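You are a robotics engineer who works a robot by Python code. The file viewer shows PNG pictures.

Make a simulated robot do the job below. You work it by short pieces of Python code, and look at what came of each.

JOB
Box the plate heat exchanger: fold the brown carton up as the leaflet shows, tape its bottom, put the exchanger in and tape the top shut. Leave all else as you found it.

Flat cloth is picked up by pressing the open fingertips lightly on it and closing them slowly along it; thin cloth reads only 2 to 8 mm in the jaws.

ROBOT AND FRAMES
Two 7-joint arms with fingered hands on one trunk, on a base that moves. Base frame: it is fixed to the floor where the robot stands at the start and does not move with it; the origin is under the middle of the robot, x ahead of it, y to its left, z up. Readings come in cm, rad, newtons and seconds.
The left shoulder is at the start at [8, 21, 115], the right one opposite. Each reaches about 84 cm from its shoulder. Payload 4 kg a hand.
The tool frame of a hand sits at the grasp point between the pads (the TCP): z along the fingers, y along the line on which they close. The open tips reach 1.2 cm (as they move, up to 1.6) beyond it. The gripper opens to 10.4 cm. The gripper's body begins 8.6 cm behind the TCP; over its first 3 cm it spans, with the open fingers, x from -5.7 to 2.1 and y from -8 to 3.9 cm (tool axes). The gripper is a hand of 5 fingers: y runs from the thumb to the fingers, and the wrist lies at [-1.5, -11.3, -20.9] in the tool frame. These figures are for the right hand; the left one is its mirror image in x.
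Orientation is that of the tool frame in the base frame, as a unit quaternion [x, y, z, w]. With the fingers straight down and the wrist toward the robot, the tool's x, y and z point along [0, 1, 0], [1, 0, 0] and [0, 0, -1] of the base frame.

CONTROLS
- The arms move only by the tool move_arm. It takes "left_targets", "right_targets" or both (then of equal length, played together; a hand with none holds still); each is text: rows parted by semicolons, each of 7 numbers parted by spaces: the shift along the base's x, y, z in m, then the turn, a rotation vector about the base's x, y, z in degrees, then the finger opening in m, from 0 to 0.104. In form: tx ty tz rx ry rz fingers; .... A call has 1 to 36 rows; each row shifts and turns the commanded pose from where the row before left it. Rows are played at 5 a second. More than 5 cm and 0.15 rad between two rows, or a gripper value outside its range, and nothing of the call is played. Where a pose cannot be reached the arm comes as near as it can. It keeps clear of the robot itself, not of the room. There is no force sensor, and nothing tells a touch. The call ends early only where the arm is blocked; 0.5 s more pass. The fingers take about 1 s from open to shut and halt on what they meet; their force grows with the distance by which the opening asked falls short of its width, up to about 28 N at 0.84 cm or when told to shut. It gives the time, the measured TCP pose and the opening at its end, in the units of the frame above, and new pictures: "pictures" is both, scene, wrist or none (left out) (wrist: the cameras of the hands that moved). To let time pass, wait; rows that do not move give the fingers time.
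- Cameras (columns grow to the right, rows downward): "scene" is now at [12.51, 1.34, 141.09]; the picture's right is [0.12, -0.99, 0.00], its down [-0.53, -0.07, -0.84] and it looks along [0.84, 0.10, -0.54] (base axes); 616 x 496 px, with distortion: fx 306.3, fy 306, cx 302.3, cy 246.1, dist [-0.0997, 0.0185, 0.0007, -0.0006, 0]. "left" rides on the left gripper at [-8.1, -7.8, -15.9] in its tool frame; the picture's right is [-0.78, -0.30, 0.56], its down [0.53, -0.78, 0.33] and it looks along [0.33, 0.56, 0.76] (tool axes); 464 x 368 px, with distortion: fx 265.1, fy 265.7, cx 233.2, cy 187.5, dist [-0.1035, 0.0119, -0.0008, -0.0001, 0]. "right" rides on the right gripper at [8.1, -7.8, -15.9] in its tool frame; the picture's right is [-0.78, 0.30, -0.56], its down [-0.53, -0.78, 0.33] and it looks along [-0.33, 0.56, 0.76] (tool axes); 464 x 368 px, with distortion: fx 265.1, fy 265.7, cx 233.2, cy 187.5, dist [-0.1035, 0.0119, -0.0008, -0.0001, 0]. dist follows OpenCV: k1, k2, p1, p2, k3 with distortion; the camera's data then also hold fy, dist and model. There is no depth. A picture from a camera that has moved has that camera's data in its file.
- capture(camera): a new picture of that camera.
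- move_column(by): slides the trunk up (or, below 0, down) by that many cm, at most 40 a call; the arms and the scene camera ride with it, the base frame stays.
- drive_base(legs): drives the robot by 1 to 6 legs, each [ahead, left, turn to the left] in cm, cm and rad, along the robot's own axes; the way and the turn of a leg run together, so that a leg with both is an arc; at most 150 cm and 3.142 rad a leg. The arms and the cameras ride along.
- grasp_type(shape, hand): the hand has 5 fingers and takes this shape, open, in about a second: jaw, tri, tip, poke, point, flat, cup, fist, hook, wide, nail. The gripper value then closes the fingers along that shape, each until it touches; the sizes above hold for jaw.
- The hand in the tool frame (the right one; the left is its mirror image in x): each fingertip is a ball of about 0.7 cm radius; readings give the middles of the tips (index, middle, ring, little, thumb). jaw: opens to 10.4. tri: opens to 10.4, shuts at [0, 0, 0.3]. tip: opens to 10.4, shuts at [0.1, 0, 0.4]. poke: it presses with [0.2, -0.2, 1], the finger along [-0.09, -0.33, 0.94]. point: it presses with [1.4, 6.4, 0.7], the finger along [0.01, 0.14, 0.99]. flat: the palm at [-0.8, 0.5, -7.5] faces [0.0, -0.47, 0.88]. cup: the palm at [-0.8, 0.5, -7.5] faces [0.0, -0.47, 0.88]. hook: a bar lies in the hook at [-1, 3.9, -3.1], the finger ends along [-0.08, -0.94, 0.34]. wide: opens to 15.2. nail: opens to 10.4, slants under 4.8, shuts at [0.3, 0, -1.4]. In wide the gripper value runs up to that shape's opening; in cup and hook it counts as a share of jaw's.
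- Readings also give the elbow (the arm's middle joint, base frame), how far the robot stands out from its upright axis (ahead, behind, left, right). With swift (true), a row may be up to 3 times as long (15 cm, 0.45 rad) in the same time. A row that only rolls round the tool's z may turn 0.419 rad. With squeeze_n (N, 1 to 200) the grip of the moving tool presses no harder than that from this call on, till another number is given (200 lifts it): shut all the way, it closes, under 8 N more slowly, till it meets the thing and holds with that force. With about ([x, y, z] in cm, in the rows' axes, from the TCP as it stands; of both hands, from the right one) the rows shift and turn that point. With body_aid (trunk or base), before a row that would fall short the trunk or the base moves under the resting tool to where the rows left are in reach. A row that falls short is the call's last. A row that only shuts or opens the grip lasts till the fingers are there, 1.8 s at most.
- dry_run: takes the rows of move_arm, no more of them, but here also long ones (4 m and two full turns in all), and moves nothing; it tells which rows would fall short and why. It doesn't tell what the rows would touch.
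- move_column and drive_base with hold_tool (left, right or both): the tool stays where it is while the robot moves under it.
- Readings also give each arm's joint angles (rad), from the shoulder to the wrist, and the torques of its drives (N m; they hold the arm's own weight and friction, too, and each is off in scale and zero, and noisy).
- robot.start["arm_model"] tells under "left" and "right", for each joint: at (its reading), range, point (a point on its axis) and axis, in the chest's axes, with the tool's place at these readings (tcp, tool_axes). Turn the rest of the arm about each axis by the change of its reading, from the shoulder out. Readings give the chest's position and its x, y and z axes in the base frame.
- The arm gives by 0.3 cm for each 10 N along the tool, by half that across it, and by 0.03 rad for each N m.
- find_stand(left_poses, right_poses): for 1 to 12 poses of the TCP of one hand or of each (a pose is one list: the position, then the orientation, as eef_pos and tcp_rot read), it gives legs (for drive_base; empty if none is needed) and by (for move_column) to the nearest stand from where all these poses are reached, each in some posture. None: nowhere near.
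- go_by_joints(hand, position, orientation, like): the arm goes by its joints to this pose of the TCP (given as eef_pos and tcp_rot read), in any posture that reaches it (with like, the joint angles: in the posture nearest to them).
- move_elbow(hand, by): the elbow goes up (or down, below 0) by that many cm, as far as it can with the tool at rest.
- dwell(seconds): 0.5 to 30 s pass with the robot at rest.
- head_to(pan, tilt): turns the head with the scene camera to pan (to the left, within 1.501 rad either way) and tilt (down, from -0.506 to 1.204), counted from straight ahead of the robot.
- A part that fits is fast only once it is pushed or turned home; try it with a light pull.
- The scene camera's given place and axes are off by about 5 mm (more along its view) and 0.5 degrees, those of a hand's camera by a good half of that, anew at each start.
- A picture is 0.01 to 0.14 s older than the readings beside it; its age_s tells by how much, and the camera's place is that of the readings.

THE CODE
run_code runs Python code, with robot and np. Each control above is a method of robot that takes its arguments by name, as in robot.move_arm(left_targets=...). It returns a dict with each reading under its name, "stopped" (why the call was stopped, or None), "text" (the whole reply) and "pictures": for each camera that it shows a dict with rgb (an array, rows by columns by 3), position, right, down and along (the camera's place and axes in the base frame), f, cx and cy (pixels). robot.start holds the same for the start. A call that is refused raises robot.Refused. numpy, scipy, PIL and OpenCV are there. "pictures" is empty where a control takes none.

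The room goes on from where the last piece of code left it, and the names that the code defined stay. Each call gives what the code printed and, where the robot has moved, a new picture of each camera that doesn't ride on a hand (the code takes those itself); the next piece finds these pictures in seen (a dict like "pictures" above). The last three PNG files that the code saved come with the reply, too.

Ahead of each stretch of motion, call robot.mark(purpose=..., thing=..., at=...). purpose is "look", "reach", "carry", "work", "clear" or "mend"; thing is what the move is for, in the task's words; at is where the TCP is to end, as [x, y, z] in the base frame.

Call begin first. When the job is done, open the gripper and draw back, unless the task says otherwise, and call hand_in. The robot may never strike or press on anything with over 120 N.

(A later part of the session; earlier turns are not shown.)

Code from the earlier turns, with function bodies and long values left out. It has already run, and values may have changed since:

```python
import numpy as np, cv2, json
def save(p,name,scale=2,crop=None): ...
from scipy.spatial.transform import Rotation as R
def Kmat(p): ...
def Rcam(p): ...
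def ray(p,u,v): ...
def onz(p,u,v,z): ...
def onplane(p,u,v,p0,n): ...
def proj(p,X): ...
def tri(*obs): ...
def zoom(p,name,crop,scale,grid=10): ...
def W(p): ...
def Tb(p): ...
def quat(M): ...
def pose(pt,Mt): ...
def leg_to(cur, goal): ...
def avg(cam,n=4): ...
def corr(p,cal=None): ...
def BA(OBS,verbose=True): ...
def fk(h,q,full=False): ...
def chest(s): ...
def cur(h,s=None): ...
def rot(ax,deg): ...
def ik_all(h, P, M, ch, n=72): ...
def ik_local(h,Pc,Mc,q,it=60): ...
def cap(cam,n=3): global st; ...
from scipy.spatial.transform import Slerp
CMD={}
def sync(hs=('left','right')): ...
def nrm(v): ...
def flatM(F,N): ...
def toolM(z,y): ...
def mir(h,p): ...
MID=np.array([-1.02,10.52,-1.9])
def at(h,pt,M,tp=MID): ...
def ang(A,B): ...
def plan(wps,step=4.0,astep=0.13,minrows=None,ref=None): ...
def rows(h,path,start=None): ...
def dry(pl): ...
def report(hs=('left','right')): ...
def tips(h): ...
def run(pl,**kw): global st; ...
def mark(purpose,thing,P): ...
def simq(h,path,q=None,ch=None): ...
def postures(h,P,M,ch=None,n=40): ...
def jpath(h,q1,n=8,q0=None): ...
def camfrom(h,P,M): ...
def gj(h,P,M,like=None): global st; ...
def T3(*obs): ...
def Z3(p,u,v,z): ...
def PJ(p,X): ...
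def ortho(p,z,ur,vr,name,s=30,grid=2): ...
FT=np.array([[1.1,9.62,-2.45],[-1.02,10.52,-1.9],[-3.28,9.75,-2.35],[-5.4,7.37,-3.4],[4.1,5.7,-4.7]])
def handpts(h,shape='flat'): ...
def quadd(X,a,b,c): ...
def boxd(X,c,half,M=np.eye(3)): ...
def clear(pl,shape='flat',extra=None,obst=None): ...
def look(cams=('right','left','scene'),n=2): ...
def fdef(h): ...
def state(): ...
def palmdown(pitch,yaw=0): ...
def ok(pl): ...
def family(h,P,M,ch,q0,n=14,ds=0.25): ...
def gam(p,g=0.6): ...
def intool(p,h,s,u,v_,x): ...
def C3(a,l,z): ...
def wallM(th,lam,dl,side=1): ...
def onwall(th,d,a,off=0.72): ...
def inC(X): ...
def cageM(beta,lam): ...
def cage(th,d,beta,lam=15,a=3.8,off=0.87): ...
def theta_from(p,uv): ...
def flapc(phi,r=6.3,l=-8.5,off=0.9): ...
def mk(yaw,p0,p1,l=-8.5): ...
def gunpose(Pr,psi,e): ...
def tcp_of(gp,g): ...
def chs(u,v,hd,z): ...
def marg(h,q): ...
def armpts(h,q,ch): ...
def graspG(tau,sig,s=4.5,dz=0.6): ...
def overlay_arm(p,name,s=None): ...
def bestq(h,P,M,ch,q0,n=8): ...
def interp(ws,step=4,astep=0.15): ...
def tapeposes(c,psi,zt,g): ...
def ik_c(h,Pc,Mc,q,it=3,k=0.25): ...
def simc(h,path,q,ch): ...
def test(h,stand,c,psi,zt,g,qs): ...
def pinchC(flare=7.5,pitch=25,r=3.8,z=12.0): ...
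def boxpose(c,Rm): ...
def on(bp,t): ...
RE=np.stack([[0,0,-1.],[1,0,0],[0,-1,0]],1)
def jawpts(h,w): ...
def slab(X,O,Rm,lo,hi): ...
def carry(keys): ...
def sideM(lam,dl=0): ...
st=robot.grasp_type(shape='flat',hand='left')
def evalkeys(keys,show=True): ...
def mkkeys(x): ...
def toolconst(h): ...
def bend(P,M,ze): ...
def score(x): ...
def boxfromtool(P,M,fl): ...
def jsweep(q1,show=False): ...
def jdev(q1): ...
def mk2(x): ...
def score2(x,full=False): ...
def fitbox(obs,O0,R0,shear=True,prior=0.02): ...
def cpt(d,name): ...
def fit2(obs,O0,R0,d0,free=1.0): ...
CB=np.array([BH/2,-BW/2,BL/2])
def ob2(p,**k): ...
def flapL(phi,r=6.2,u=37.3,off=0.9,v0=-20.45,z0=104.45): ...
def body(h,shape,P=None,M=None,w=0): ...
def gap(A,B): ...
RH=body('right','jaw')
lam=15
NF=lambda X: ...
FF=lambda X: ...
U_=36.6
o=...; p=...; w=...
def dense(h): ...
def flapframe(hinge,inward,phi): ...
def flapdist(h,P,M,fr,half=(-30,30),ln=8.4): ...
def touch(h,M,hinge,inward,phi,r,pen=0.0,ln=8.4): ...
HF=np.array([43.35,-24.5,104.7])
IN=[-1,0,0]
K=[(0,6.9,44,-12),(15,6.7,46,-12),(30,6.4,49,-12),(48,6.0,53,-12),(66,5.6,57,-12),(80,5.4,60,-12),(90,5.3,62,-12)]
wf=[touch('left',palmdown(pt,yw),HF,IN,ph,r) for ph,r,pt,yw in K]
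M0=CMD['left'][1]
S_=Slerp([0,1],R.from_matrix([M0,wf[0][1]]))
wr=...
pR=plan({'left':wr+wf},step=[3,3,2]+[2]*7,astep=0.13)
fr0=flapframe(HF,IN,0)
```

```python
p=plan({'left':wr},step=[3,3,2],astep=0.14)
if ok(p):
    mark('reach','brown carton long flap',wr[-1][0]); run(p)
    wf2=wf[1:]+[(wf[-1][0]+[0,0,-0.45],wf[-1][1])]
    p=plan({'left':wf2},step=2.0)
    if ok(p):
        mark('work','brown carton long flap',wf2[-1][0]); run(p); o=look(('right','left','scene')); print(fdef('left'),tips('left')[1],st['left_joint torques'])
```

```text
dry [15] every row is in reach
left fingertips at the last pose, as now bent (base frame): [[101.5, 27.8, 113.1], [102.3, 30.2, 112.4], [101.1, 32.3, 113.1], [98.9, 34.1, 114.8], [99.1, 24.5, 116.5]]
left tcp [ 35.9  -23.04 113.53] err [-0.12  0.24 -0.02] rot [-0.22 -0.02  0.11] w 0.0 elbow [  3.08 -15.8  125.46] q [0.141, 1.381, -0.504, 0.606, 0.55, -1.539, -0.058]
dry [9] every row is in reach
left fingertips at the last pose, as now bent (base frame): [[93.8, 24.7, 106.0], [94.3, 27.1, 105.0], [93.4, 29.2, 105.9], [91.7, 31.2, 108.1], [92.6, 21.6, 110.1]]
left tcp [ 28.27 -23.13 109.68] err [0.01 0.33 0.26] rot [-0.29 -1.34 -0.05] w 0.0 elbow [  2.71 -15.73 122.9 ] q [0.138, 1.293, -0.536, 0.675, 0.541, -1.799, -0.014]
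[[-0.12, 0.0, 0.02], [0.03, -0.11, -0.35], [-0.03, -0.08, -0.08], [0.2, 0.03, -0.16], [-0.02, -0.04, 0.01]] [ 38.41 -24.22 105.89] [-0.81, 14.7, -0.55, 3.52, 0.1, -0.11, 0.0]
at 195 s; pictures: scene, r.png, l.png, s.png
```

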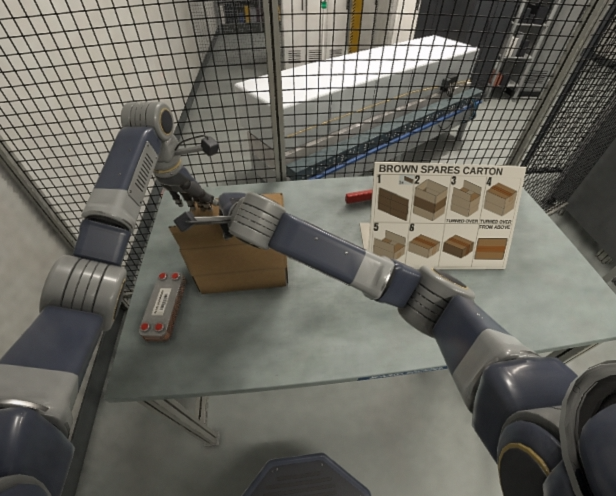

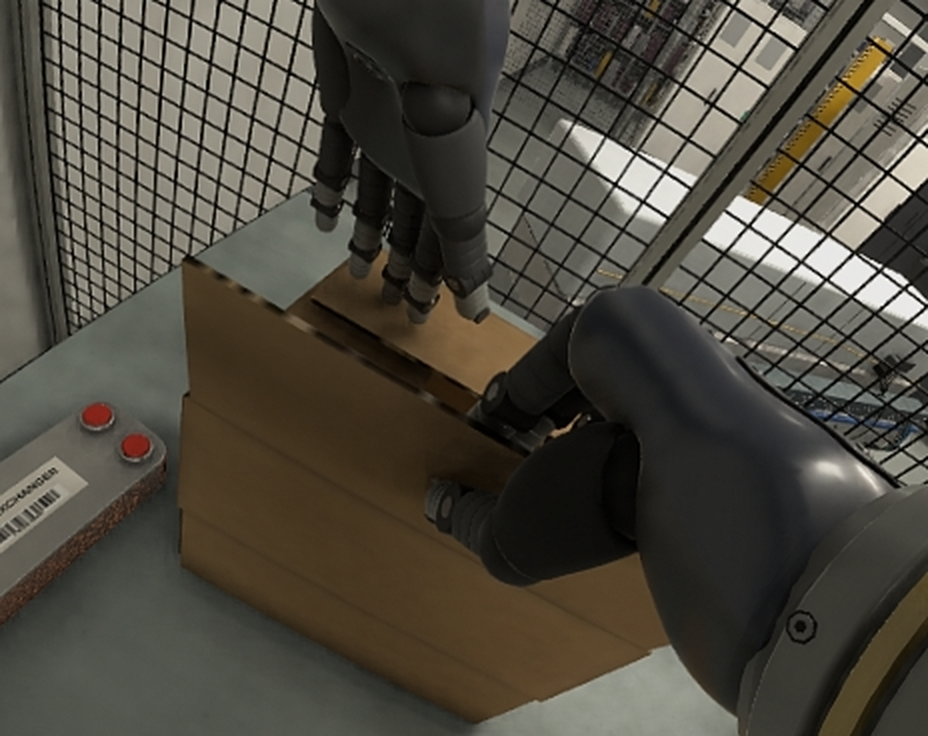

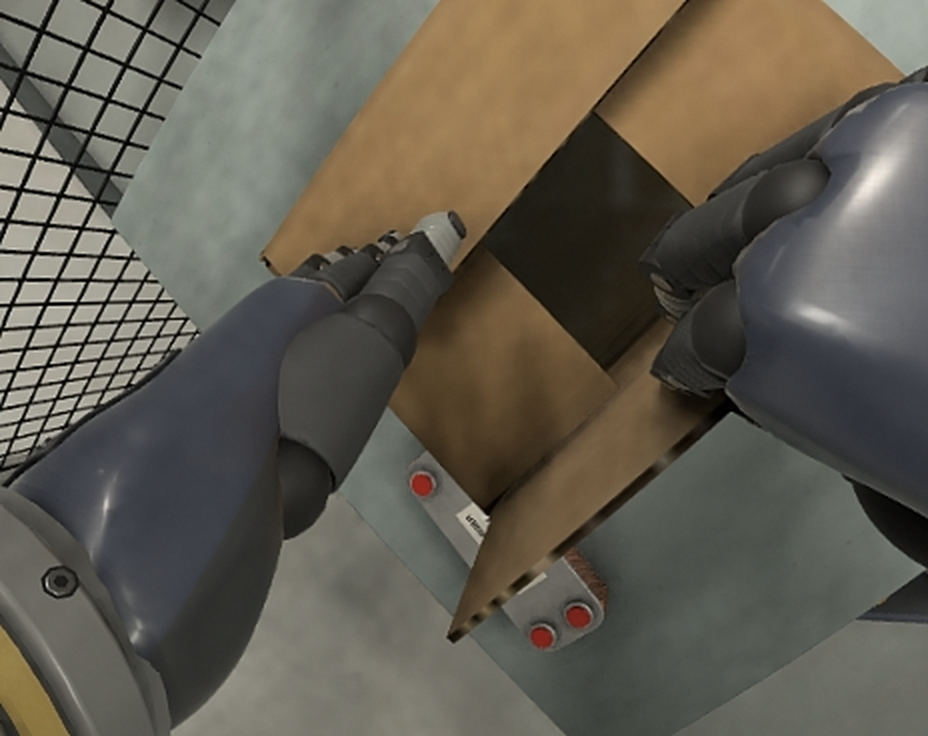

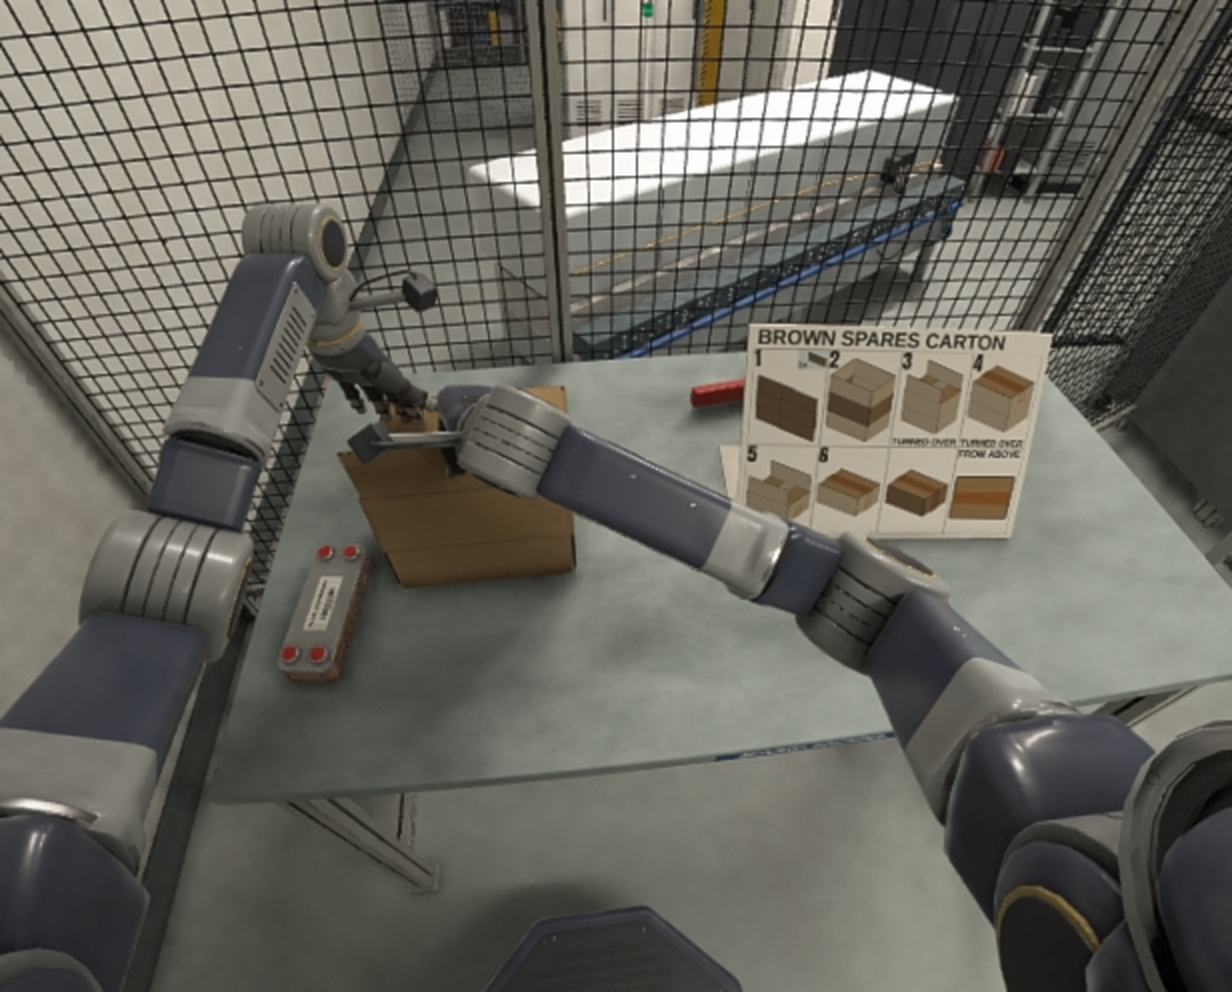

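```python
Mr=CMD['right'][1]; print(Mr.round(2),tips('right').round(1))
def thumb_at(pt,M,w): return np.array(pt,float)-M@[0,-(w*50+0.72),0.2],M,w
HN=np.array([26.45,-37.5,104.9])
def nearpt(phi,r=5.3,off=0.9,v=None):
    fr=flapframe(HN,[1,0,0],phi); X=fr[0]+fr[1]@[r,0,off]
    if v is not None: X[1]=v
    return X
t0=tips('right')[4]
w=[thumb_at(t0+[-0.6,-0.3,0.1],Mr,0.03),thumb_at(nearpt(-3,5.2,1.3,v=-35.5),Mr,0.05)]+[thumb_at(nearpt(ph),Mr,0.05) for ph in (20,42,64,80,91)]
p=plan({'right':w},step=[0.5,2.0]+[2.0]*5)
LHb=body('left','flat')
for x,(P,M,g_) in zip(simq('right',p['right']),p['right']):
    B=body('right','jaw',P,M,g_); print(x[0].round(2),'gap %.1f'%gap(B,LHb),'fingers z %.1f'%(B[:16,2]-B[:16,3]).min(),g_)
if ok(p):
    mark('work','brown carton long flap',w[-1][0]); run(p); o=look(('right','left','scene')); print(tips('right').round(1),st['right_fingertips'])
```

```text
[[-0.17  0.96  0.21]
 [ 0.95  0.1   0.28]
 [ 0.25  0.24 -0.94]] [[ 26.3 -30.8 109.3]
 [ 26.4 -32.3 109. ]
 [ 26.4 -34.  108.8]
 [ 26.7 -35.8 109.7]
 [ 25.2 -31.5 109. ]]
[ 0.07  1.01 -1.1   1.4   0.29 -1.17  1.1 ] gap 3.4 fingers z 108.4 0.015
[ 0.07  1.02 -1.1   1.39  0.3  -1.17  1.09] gap 3.3 fingers z 108.9 0.03
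[ 0.11  1.03 -1.09  1.41  0.33 -1.17  1.05] gap 4.2 fingers z 109.7 0.04
[ 0.16  1.03 -1.08  1.43  0.37 -1.16  1.  ] gap 5.1 fingers z 110.3 0.05
[ 0.19  1.04 -1.07  1.41  0.4  -1.13  0.96] gap 5.8 fingers z 110.4 0.05
[ 0.19  1.05 -1.06  1.36  0.43 -1.1   0.93] gap 6.2 fingers z 110.5 0.05
[ 0.18  1.07 -1.06  1.31  0.44 -1.07  0.91] gap 5.2 fingers z 110.2 0.05
[ 0.17  1.07 -1.06  1.27  0.45 -1.04  0.9 ] gap 4.5 fingers z 109.7 0.05
[ 0.16  1.07 -1.06  1.23  0.45 -1.01  0.89] gap 3.9 fingers z 109.2 0.05
[ 0.15  1.07 -1.06  1.19  0.45 -0.97  0.88] gap 3.6 fingers z 108.3 0.05
[ 0.14  1.06 -1.06  1.14  0.45 -0.93  0.87] gap 3.7 fingers z 107.0 0.05
[ 0.13  1.05 -1.06  1.12  0.44 -0.9   0.87] gap 4.1 fingers z 106.0 0.05
dry [12] every row is in reach
right fingertips at the last pose, as now bent (base frame): [[95.5, 14.5, 106.6], [96.1, 13.1, 106.2], [96.9, 11.5, 106.1], [97.7, 10.0, 107.0], [94.8, 13.4, 106.3]]
right tcp [ 34.6  -37.35 106.92] err [-0.23 -0.13  0.24] rot [-0.28 -0.05  0.19] w 4.88 elbow [ -0.13 -67.79 116.91] q [0.14, 1.037, -1.04, 1.145, 0.431, -0.925, 0.848]
[[ 37.7 -36.3 107.4]
 [ 37.9 -38.  107. ]
 [ 38.2 -39.6 107. ]
 [ 38.4 -41.5 107.9]
 [ 31.5 -37.5 105.9]] [[0.58, 3.18, 0.43], [-1.19, 3.16, 0.41], [-2.75, 3.22, 0.08], [-4.33, 3.42, -1.28], [0.12, -3.24, 0.29]]
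at 198 s; pictures: scene, r.png, l.png, s.png
```

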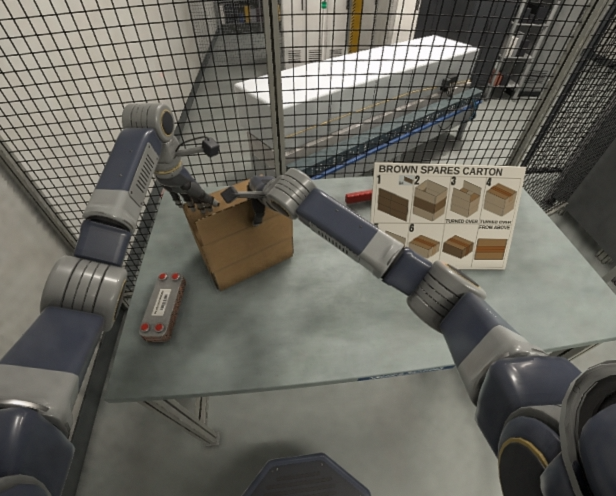

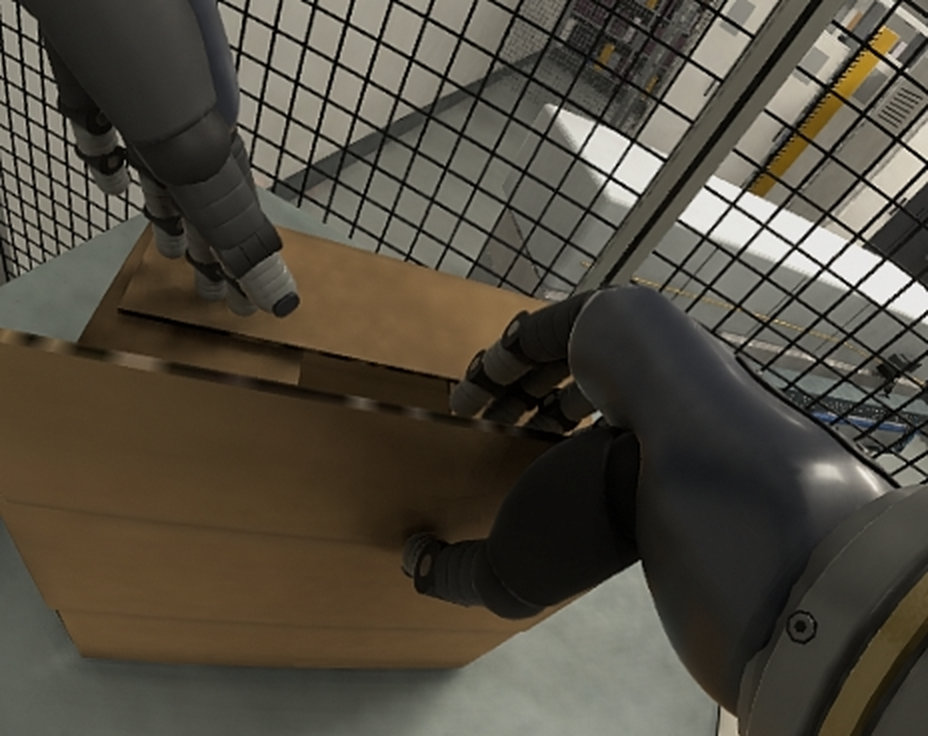

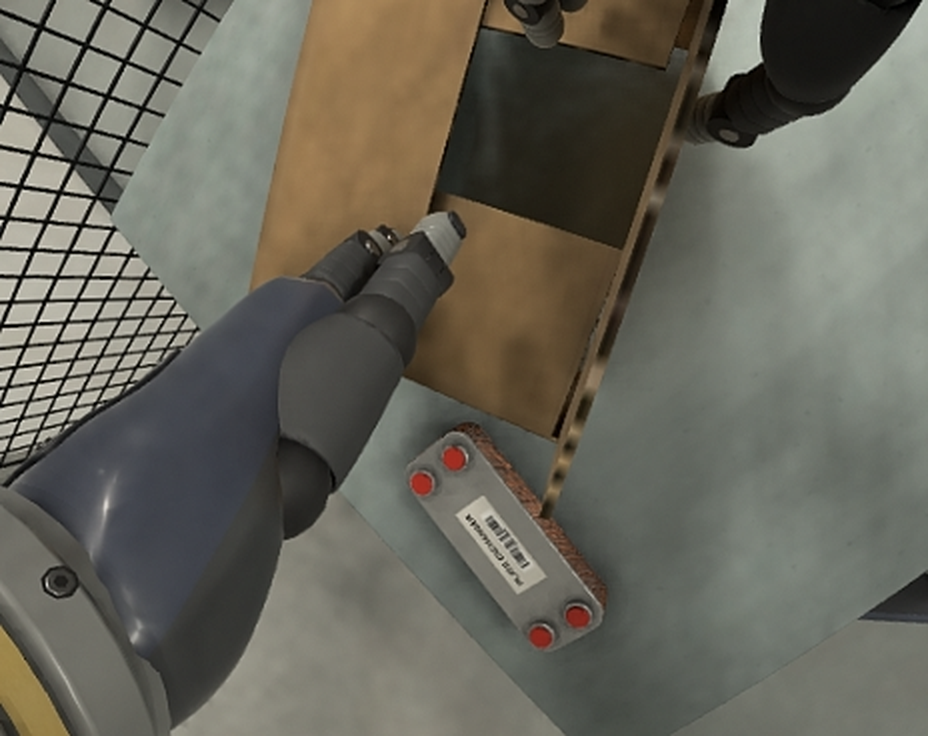

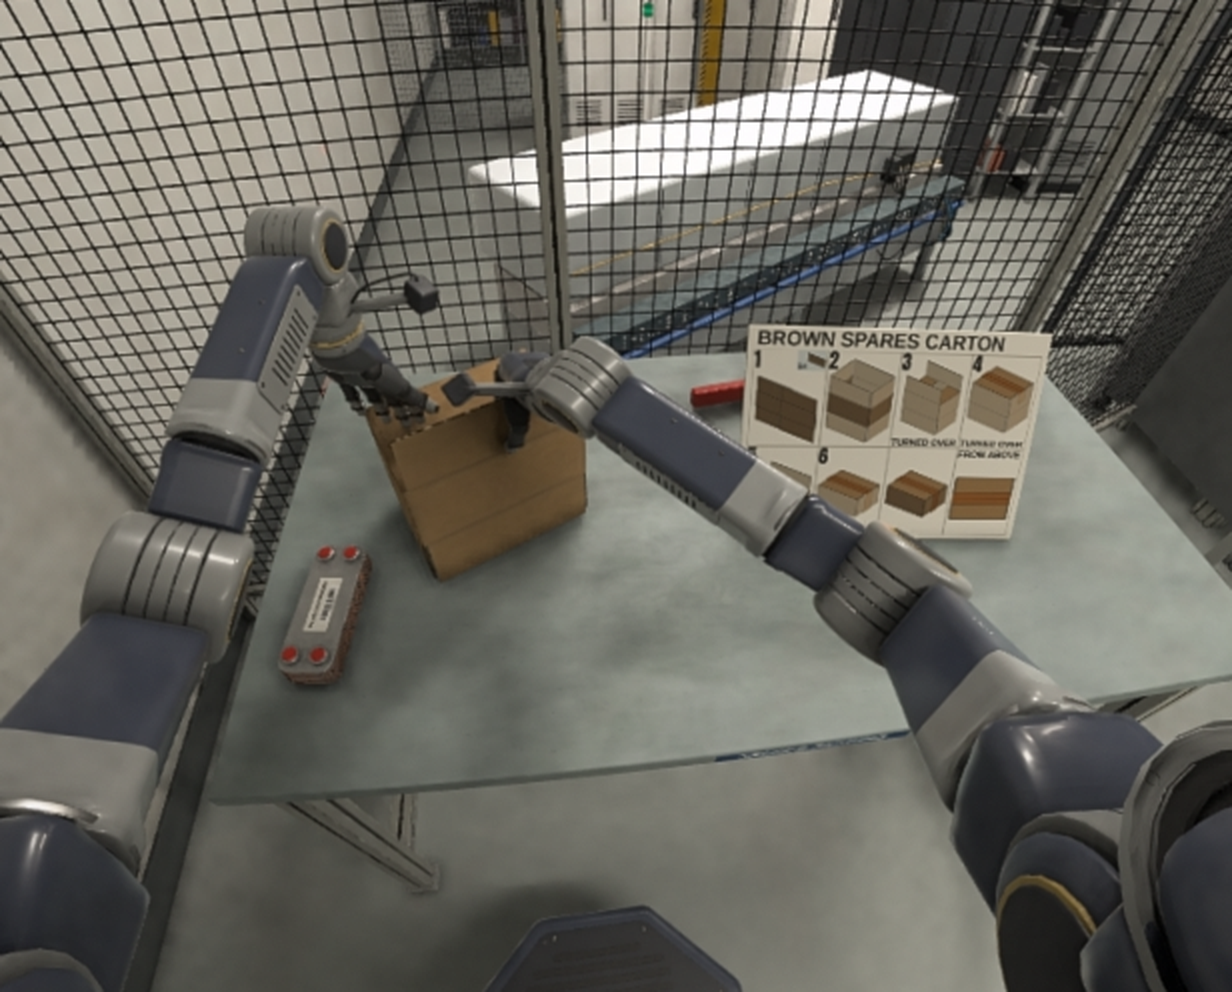

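```python
S,Lc,Rc_=o['scene'],o['left'],o['right']
obs=ob2(S,NlB=(441,578),NrB=(584,511),NlT=(390,444),NlU=(405,494),NlD=(428,546),NrD=(587,474))+ob2(Lc,NlT=(547,518),NlU=(560,438))+ob2(Rc_,NlB=(82,656),NrB=(463,666),NlD=(57,608),NrD=(525,631))
Of,Rf,Df=fit2(obs,*boxpose([38,-33,99.6],rot('z',27)@RE),np.array([24.1,17.2,10.4,8.4,0.4,0.0,0]),free=0.1); print(Of+Rf@CB,np.degrees(R.from_matrix(Rf@RE.T).as_rotvec()))
for nm in ('NlB','NrB','FlU','FrU','NlU','NrU','NlT'): print(nm,(Of+Rf@cpt(Df,nm)).round(1))
print('thumb',Rf.T@(tips('right')[4]-Of),'left mid',Rf.T@(tips('left')[1]-Of),fdef('left'))
```

```text
res [-0.6  1.7  0.3  0.5 -0.3  0.2 -0.2 -0.7 -1.9  0.2 -0.8 -0.5  0.1 -0.2 -0.  -0.5  1.1 -0.4  0.1 -0.2 -1.7  0.6  0.6  0.2] shear 15.2 dims [24.07 17.2  10.41  8.4   0.34] flaps [5.7 0. ]
[ 41.57 -36.16  99.36] [ 0.52 -0.26 25.62]
NlB [ 28.8 -29.2  85.8]
NrB [ 38.9 -50.3  85.6]
FlU [ 44.1 -21.6 104.7]
FrU [ 54.5 -43.3 104.5]
NlU [ 28.6 -29.  104.6]
NrU [ 39.  -50.7 104.4]
NlT [ 28.  -29.8 112.9]
thumb [ -1.37 -18.2    8.89] left mid [-0.68 -6.47 -0.34] [[-0.04, 0.02, -0.09], [0.04, 0.06, 0.13], [-0.03, -0.08, -0.08], [0.2, 0.03, -0.16], [-0.02, -0.04, 0.01]]
at 198 s; pictures: none, as the robot has not moved
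```

```python
zoom(S,'s.png',(170,165,305,300),7,10); report(); print(st['left_joint torques'],tips('left'))
```

```text
left tcp [ 28.3  -23.16 109.55] err [0.04 0.3  0.13] rot [ 0.1  -1.16  0.2 ] w 0.0 elbow [  2.71 -15.73 122.9 ] q [0.136, 1.288, -0.539, 0.674, 0.538, -1.796, -0.009]
right tcp [ 34.6  -37.35 106.92] err [-0.23 -0.13  0.24] rot [-0.28 -0.05  0.19] w 4.88 elbow [ -0.13 -67.79 116.91] q [0.14, 1.037, -1.04, 1.145, 0.431, -0.925, 0.848]
[-0.94, 15.38, -0.41, 3.98, 0.22, -0.33, -0.03] [[ 37.37 -26.2  106.42]
 [ 38.1  -24.1  105.35]
 [ 38.27 -21.9  106.38]
 [ 37.46 -19.35 108.51]
 [ 34.61 -28.69 110.42]]
at 198 s; pictures: s.png
```

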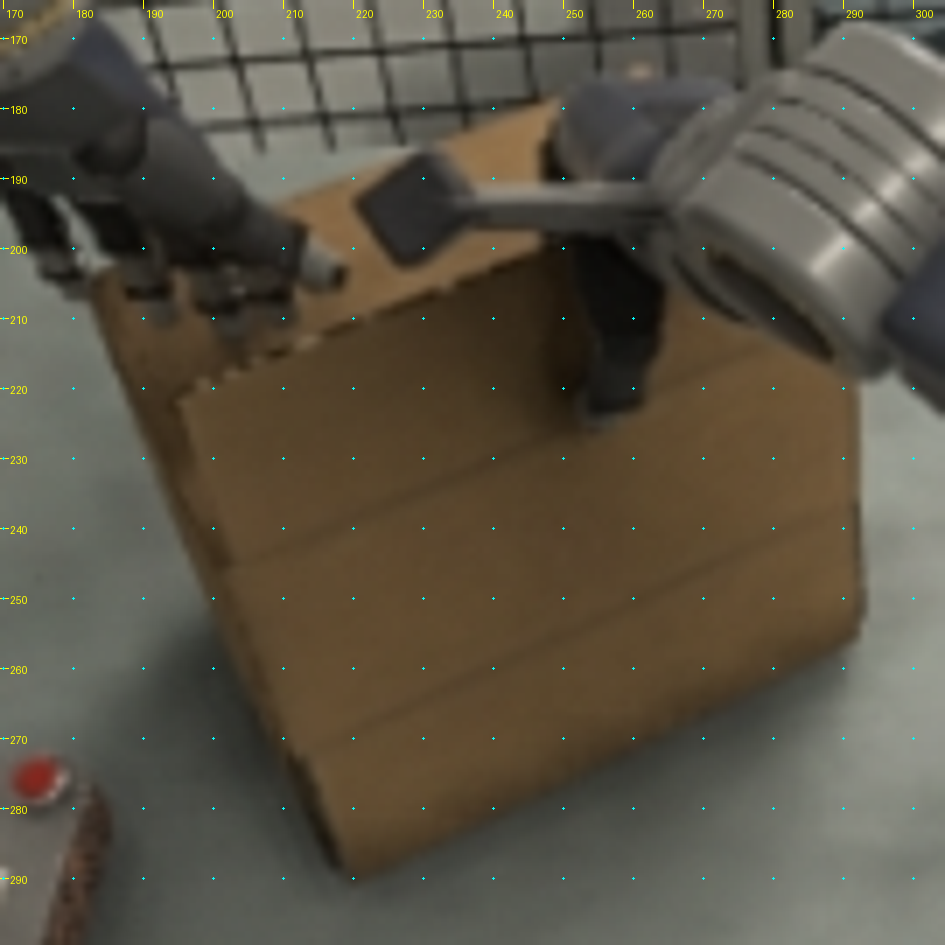

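```python
obs=[(S,'FlU',(182.5,204.5)),(S,'FrU',(261,173.5)),(S,'NlU',(201.5,246)),(S,'NlD',(212.5,272)),(S,'NrD',(292.5,236)),(S,'NlT',(195,221.8))]+ob2(Lc,NlT=(547,518),NlU=(560,438))+ob2(Rc_,NlD=(57,608),NrD=(525,631))
Of,Rf,Df=fit2(obs,*boxpose([38,-33,99.6],rot('z',27)@RE),np.array([24.1,17.2,10.4,8.4,0.4,0.0,0]),free=0.1); print(Of+Rf@CB,np.degrees(R.from_matrix(Rf@RE.T).as_rotvec()))
for nm in ('NlB','NrB','FlB','FrB','FlU','FrU','NlU','NrU','NlT'): print(nm,(Of+Rf@cpt(Df,nm)).round(1))
print('feet',T3((S,220.3,290),(Rc_,40.8,327.8)),T3((S,292,255.5),(Rc_,231.3,332.8)))
print('thumb',Rf.T@(tips('right')[4]-Of),'left mid',Rf.T@(tips('left')[1]-Of))
```

```text
res [-1.1 -0.6  1.2  0.2  0.2  0.5 -0.5  0.9 -0.2 -0.1 -0.5  0.4  0.2 -0.5 -0.4  0.1 -0.5  0.1  1.2 -0.2] shear 1.6 dims [23.99 17.2  10.44  8.45  0.34] flaps [5.4 0. ]
[ 39.83 -32.55  99.5 ] [-0.17 -0.81 25.4 ]
NlB [ 27.2 -25.6  85.6]
NrB [ 37.2 -46.7  85.8]
FlB [ 42.8 -18.3  85.9]
FrB [ 52.8 -39.3  86. ]
FlU [ 42.3 -18.  104.7]
FrU [ 52.6 -39.6 104.9]
NlU [ 26.8 -25.3 104.5]
NrU [ 37.1 -47.  104.7]
NlT [ 26.1 -26.  112.9]
feet (array([ 26.67, -25.28,  86.24]), [0.12, 0.12]) (array([ 36.84, -46.17,  85.85]), [0.03, 0.03])
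thumb [ -1.31 -18.15  13.02] left mid [-0.67 -6.46  3.73]
at 198 s; pictures: none, as the robot has not moved
```

```python
BC_=np.array([39.8,-32.55]); BY=25.4
def BP(x,y,z,c=None,yaw=None):
    """box-aligned point: x across (away from robot), y along the seam (left), z absolute"""
    c=BC_ if c is None else c; yaw=BY if yaw is None else yaw
    return np.r_[c,0]+rot('z',yaw)@[x,y,z]
def inB(X): return rot('z',-BY)@(np.array(X)-np.r_[BC_,0])
Mr2=rot('z',19)@CMD['right'][1]
def nearpt(phi,r=7.0,off=0.9,y=0.3):
    fr=flapframe(BP(-8.45,y,104.8),rot('z',BY)@[1,0,0],phi); return fr[0]+fr[1]@[r,0,off]
wl=(CMD['left'][0]+[0,0,-1.0],CMD['left'][1])
w0=thumb_at(nearpt(-5,4.0,1.5,-0.5),rot('z',10)@CMD['right'][1],0.05); w1=thumb_at(nearpt(-5,7.0,1.2),Mr2,0.05)
p=plan({'right':[w0,w1],'left':[((CMD['left'][0]+wl[0])/2,wl[1]),wl]},step=2.0,astep=0.1)
LHb=body('left','flat',*wl)
for ph in (-5,20,45,70,90): B=body('right','jaw',*thumb_at(nearpt(ph),Mr2,0.05)); print(ph,'gap %.1f'%gap(B,LHb),'fingers z %.1f'%(B[:16,2]-B[:16,3]).min())
if ok(p):
    mark('mend','brown carton long flap',w1[0]); run(p); o=look(('right','scene')); print(fdef('left'),tips('left').round(2),st['left_joint torques'])
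```

```text
-5 gap 4.0 fingers z 112.0
20 gap 1.8 fingers z 112.0
45 gap -1.0 fingers z 110.7
70 gap -1.9 fingers z 108.3
90 gap -0.1 fingers z 106.0
dry [4, 4] every row is in reach
left fingertips at the last pose, as now bent (base frame): [[94.2, 24.8, 105.0], [94.1, 27.0, 104.0], [93.4, 29.2, 104.9], [91.9, 31.2, 107.1], [92.6, 21.6, 109.1]]
right fingertips at the last pose, as now bent (base frame): [[95.2, 17.7, 113.3], [96.5, 16.6, 112.9], [97.8, 15.4, 112.8], [99.0, 14.2, 113.7], [91.3, 12.9, 111.7]]
right tcp [ 33.05 -35.45 112.71] err [-0.16 -0.03  0.07] rot [-0.13 -0.27 -0.06] w 4.99 elbow [  1.69 -69.07 119.91] q [0.18, 1.164, -1.014, 1.127, 0.888, -0.916, 0.379]
left tcp [ 28.5  -23.19 109.22] err [0.24 0.28 0.8 ] rot [-0.28 -3.06  0.49] w 0.0 elbow [  2.56 -15.14 122.27] q [0.145, 1.264, -0.539, 0.712, 0.529, -1.773, 0.003]
[[-0.04, 0.02, -0.09], [0.15, 0.11, -0.03], [-0.03, -0.08, -0.08], [0.2, 0.03, -0.16], [-0.02, -0.04, 0.01]] [[ 37.69 -26.2  106.41]
 [ 38.63 -24.03 105.38]
 [ 38.57 -21.9  106.37]
 [ 37.68 -19.33 108.45]
 [ 34.81 -28.68 110.34]] [-2.04, 9.13, -1.19, 1.54, 0.57, 0.14, -0.04]
at 200 s; pictures: scene, r.png, s.png
```

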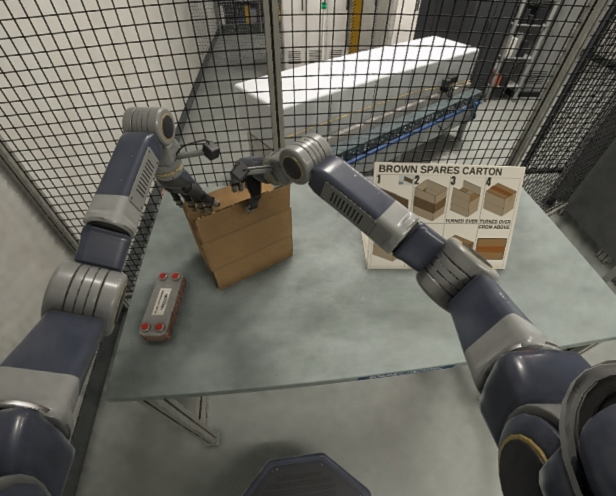

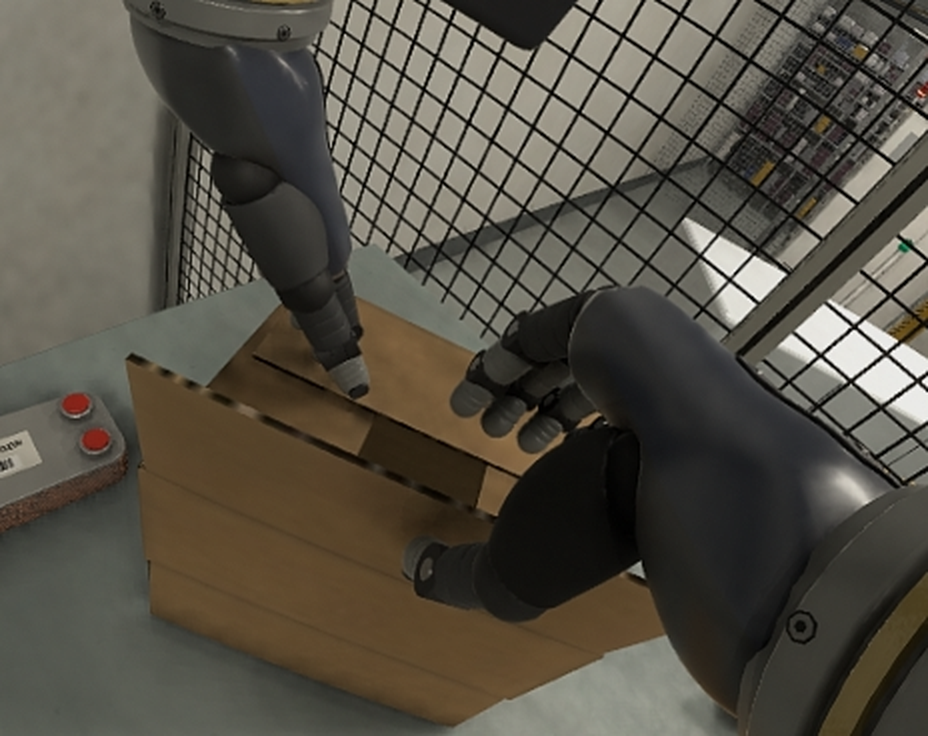

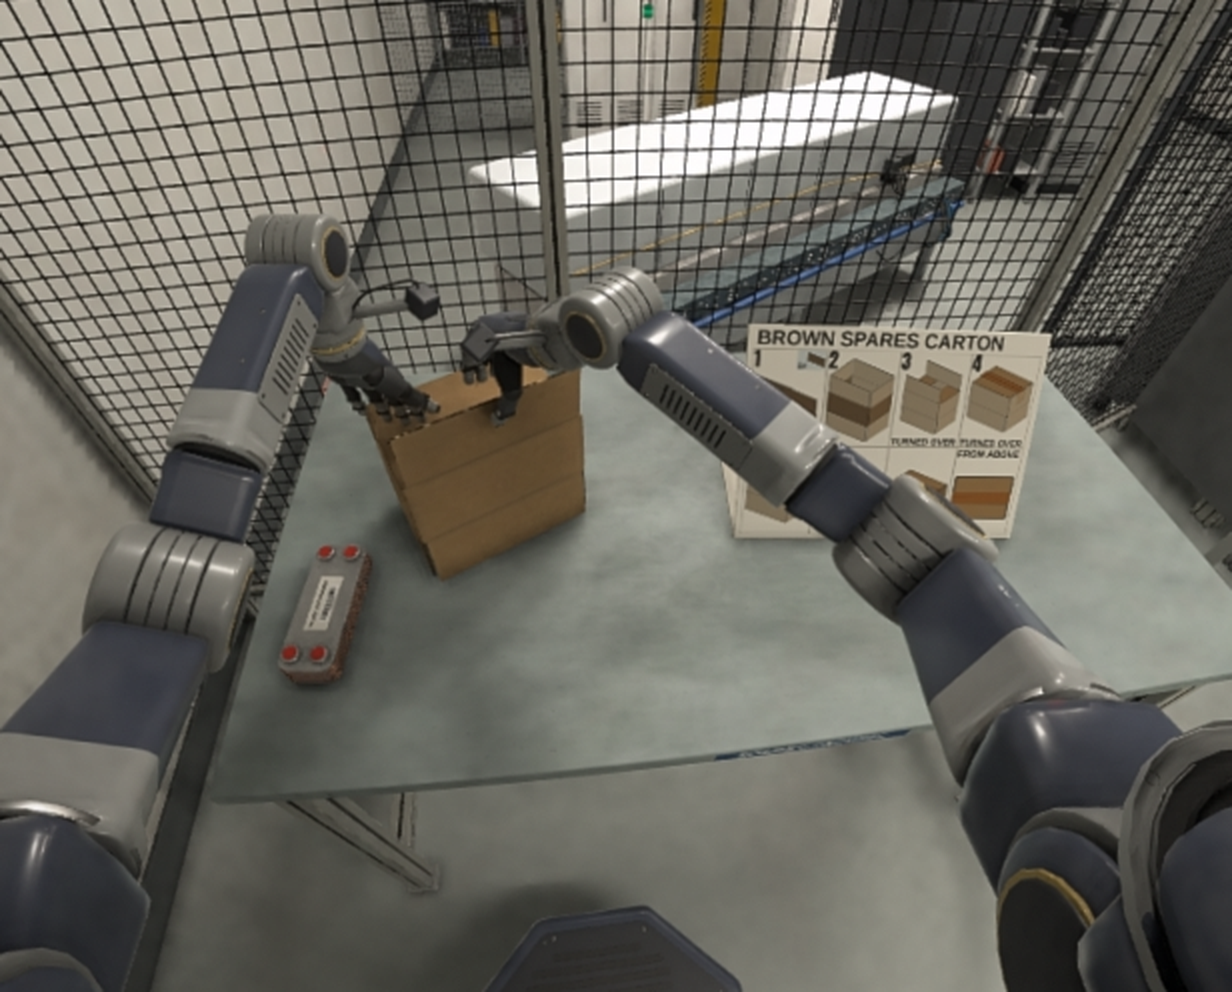

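```python
LHb=body('left','flat')
def gapi(A,B):
    D=np.linalg.norm(A[:,None,:3]-B[None,:,:3],axis=2)-A[:,None,3]-B[None,:,3]; i,j=np.unravel_index(D.argmin(),D.shape); return round(float(D.min()),1),int(i),int(j),len(A),len(B)
Mr3=R.from_rotvec(np.radians(10)*(rot('z',BY)@[1,0,0])).as_matrix()@Mr2
S_=Slerp([0,1],R.from_matrix([Mr2,Mr3]))
w=[thumb_at(nearpt(ph,r,0.9,y),S_(t).as_matrix(),0.05) for ph,r,y,t in ((8,7.0,0,0.2),(25,6.9,-0.4,0.55),(45,6.7,-0.8,1),(65,6.5,-0.8,1),(80,6.4,-0.8,1),(93,6.4,-0.8,1))]
for x in w: B=body('right','jaw',*x); print(gapi(B,LHb),'fingers z %.1f'%(B[:16,2]-B[:16,3]).min())
p=plan({'right':w},step=1.6,astep=0.1)
if min(gap(body('right','jaw',*x),LHb) for x in w)>0.8 and ok(p):
    mark('work','brown carton long flap',w[-1][0]); run(p); o=look(('right','left','scene')); print(tips('right').round(1),st['right_fingertips'])
```

```text
(3.1, 34, 38, 36, 40) fingers z 112.1
(2.0, 34, 38, 36, 40) fingers z 111.5
(2.0, 34, 38, 36, 40) fingers z 110.0
(1.8, 34, 38, 36, 40) fingers z 108.2
(2.3, 34, 38, 36, 40) fingers z 106.6
(3.1, 34, 38, 36, 40) fingers z 105.2
dry [11] every row is in reach
right fingertips at the last pose, as now bent (base frame): [[101.9, 22.7, 107.1], [103.1, 21.7, 106.4], [104.3, 20.6, 106.0], [105.6, 19.3, 106.6], [97.8, 18.0, 105.4]]
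right tcp [ 41.53 -33.04 107.42] err [ 0.32 -0.01  1.11] rot [-1.49 -1.71 -0.09] w 4.74 elbow [  3.3  -60.18 122.31] q [-0.122, 1.262, -0.763, 0.365, 1.283, -0.672, -0.22]
[[ 43.9 -31.3 108. ]
 [ 44.7 -32.6 107.4]
 [ 45.2 -34.3 107. ]
 [ 46.7 -35.6 107.8]
 [ 38.7 -34.4 106.2]] [[0.57, 2.91, 0.46], [-1.12, 2.98, 0.45], [-2.81, 2.72, 0.01], [-4.31, 3.71, -1.19], [-0.26, -3.32, 0.26]]
at 203 s; pictures: scene, r.png, l.png, s.png
```

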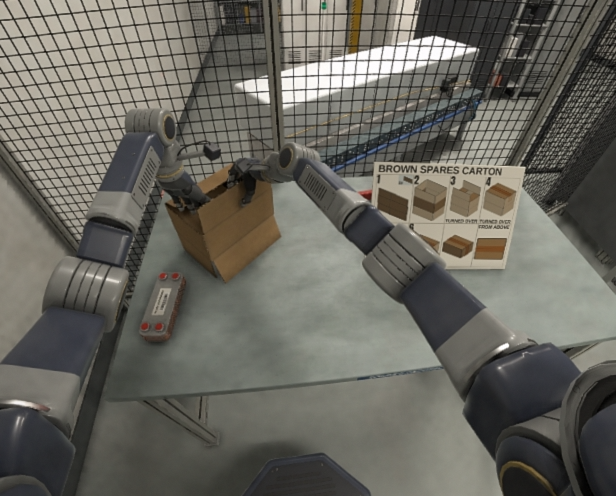

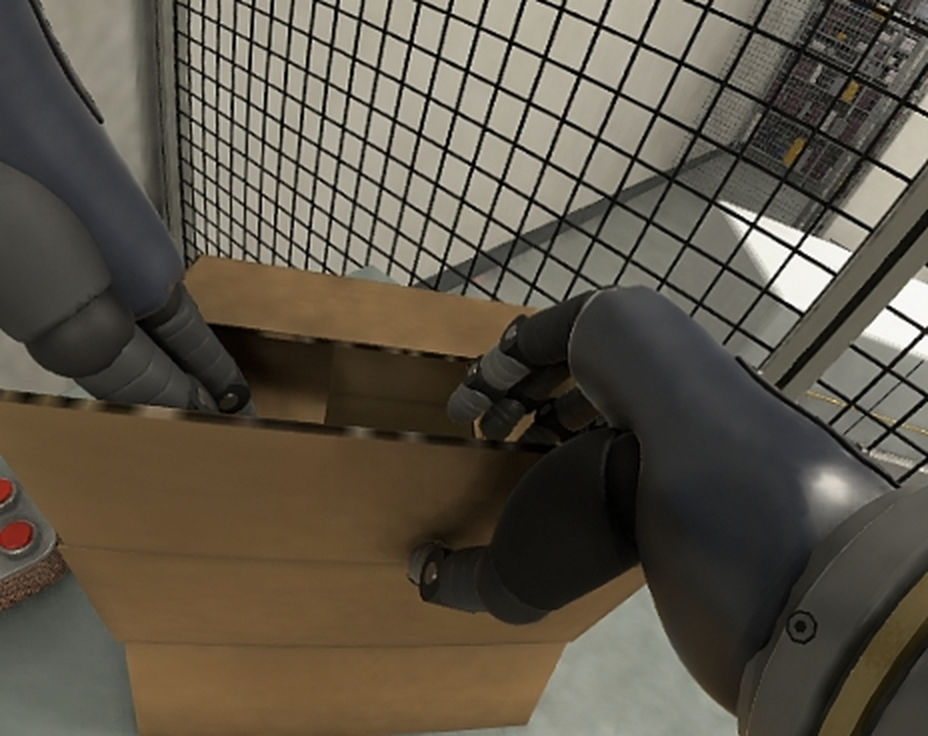

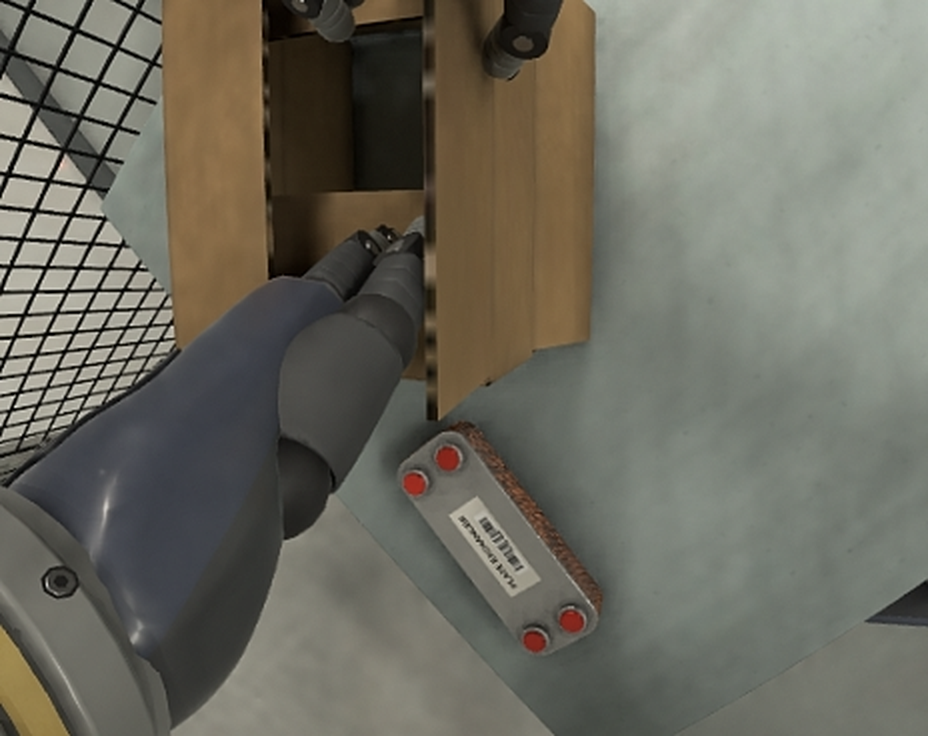

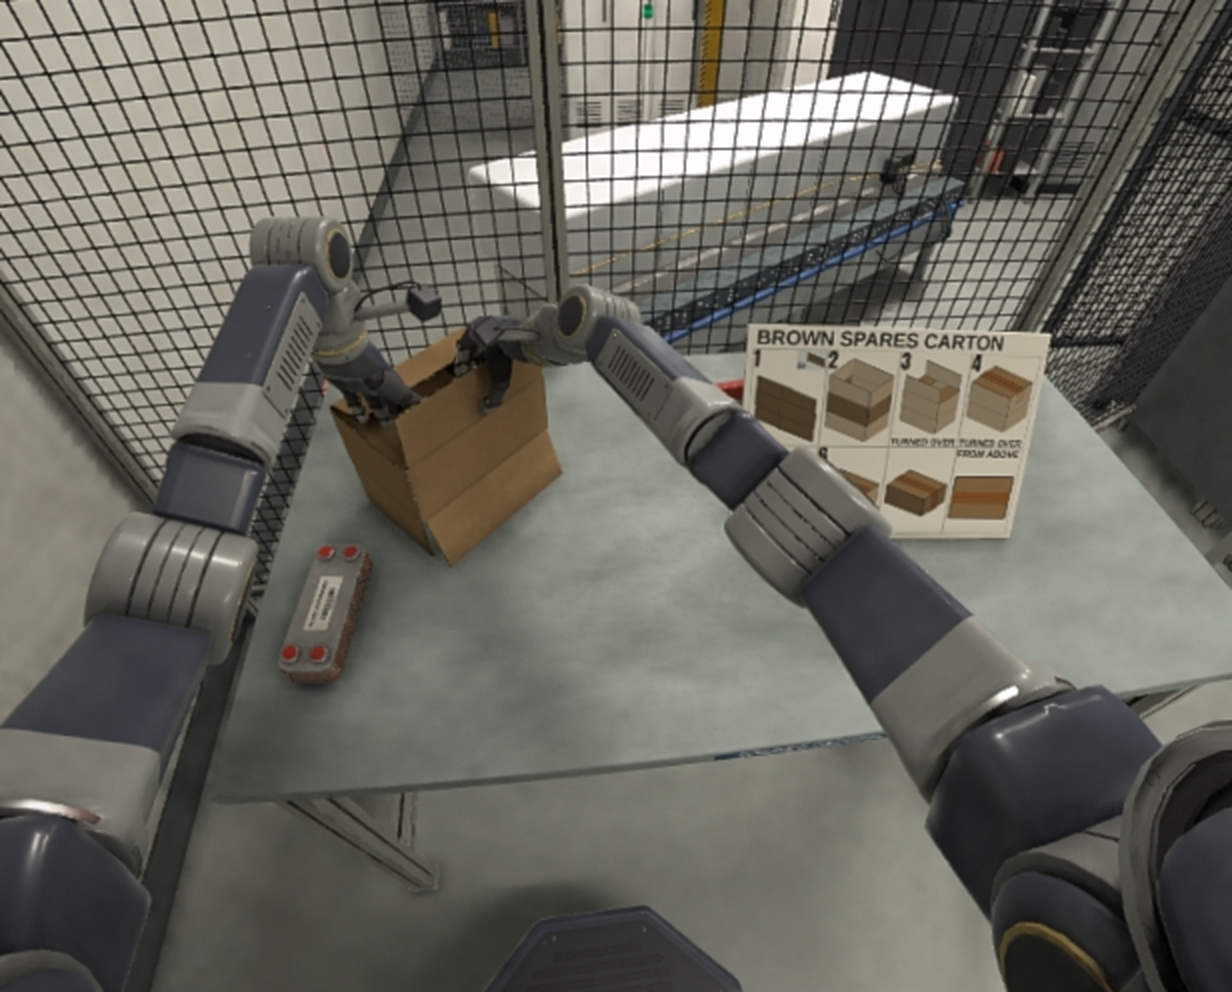

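```python
S,Lc,Rc_=o['scene'],o['left'],o['right']
obs=ob2(S,NlD=(425,521),NrD=(548,430),NlU=(405,468),NlT=(396,421),FlU=(332,406),Flb=(367,494),Nlb=(433,555))+ob2(Lc,NlT=(432,417),NlU=(487,384),NlD=(535,349))+ob2(Rc_,NlD=(121,641),NrD=(569,641),NlU=(64,543),FlU=(200,256))
Of,Rf,Df=fit2(obs,*boxpose([43,-30,99.6],rot('z',42)@RE),np.array([24.1,17.2,10.4,8.4,0.4,0.0,0]),free=0.1); print(Of+Rf@CB,np.degrees(R.from_matrix(Rf@RE.T).as_rotvec()))
for nm in ('Nlb','Nrb','FlB','FrB','FlU','FrU','NlU','NrU','NlT'): print(nm,(Of+Rf@cpt(Df,nm)).round(1))
print('foot',Rf.T@(T3((S,225.8,281.8),(Lc,293.8,170.3))[0]-Of))
for ph in (45,50,55,60,65):
    d=Df.copy(); d[6]=-np.radians(ph); a,b_=Of+Rf@cpt(d,'FlT'),Of+Rf@cpt(d,'FrT'); print(ph,(PJ(Lc,(a+b_)/2)[0]*2).round(0),(PJ(Rc_,(a+b_)/2)[0]*2).round(0))
report(); print('R tips',np.array([Rf.T@(t-Of) for t in tips('right')]).round(1)); print('L tips',np.array([Rf.T@(t-Of) for t in tips('left')]).round(1)); print(st['left_joint torques'],st['right_joint torques'])
zoom(S,'s.png',(155,150,300,300),7,10)
```

```text
res [-1.3  0.7 -0.6 -1.1 -0.3  0.5 -1.4 -1.1 -0.9 -0.7  0.8  0.7 -0.   0.4  0.3 -0.4 -0.8 -2.7 -3.2  1.7  0.1  0.1  0.9  0.1 -0.8  0.9  0.   0.3] shear 2.6 dims [24.04 17.21 10.43  8.37  0.32] flaps [4.7 0. ]
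[ 45.91 -27.76  99.19] [ 0.74 -1.29 43.37]
Nlb [ 31.8 -24.4  85.7]
Nrb [ 48.3 -41.9  85.6]
FlB [ 44.3 -13.   85.9]
FrB [ 60.4 -30.1  85.8]
FlU [ 43.8 -13.2 104.6]
FrU [ 60.3 -30.7 104.6]
NlU [ 31.3 -25.  104.2]
NrU [ 47.8 -42.5 104.1]
NlT [ 30.9 -25.9 112.5]
foot [ 17.58 -20.49  -0.42]
45 [159.  54.] [442. 267.]
50 [179.  57.] [440. 283.]
55 [199.  60.] [437. 299.]
60 [218.  64.] [435. 315.]
65 [236.  69.] [432. 330.]
left tcp [ 28.34 -23.13 108.49] err [0.08 0.33 0.07] rot [ 0.13 -0.8   1.07] w 0.0 elbow [  2.72 -15.84 122.64] q [0.129, 1.283, -0.539, 0.644, 0.531, -1.773, -0.003]
right tcp [ 41.53 -33.04 107.42] err [ 0.32 -0.01  1.11] rot [-1.49 -1.71 -0.09] w 4.74 elbow [  3.3  -60.18 122.31] q [-0.122, 1.262, -0.763, 0.365, 1.283, -0.672, -0.22]
R tips [[ -3.7 -12.3  13.2]
 [ -3.1 -12.6  14.7]
 [ -2.8 -13.4  16.3]
 [ -3.5 -13.2  18.3]
 [ -2.1 -18.2  11.9]]
L tips [[ -1.  -13.4   5. ]
 [  0.2 -12.    3.8]
 [ -0.9  -9.8   2.3]
 [ -3.   -8.7  -0. ]
 [ -5.1 -16.6   4.9]]
[-2.75, 15.31, -0.26, 5.17, 1.14, -0.61, -0.4] [-1.75, 6.66, 0.72, -0.28, 0.04, -0.29, 0.61]
at 203 s; pictures: s.png
```

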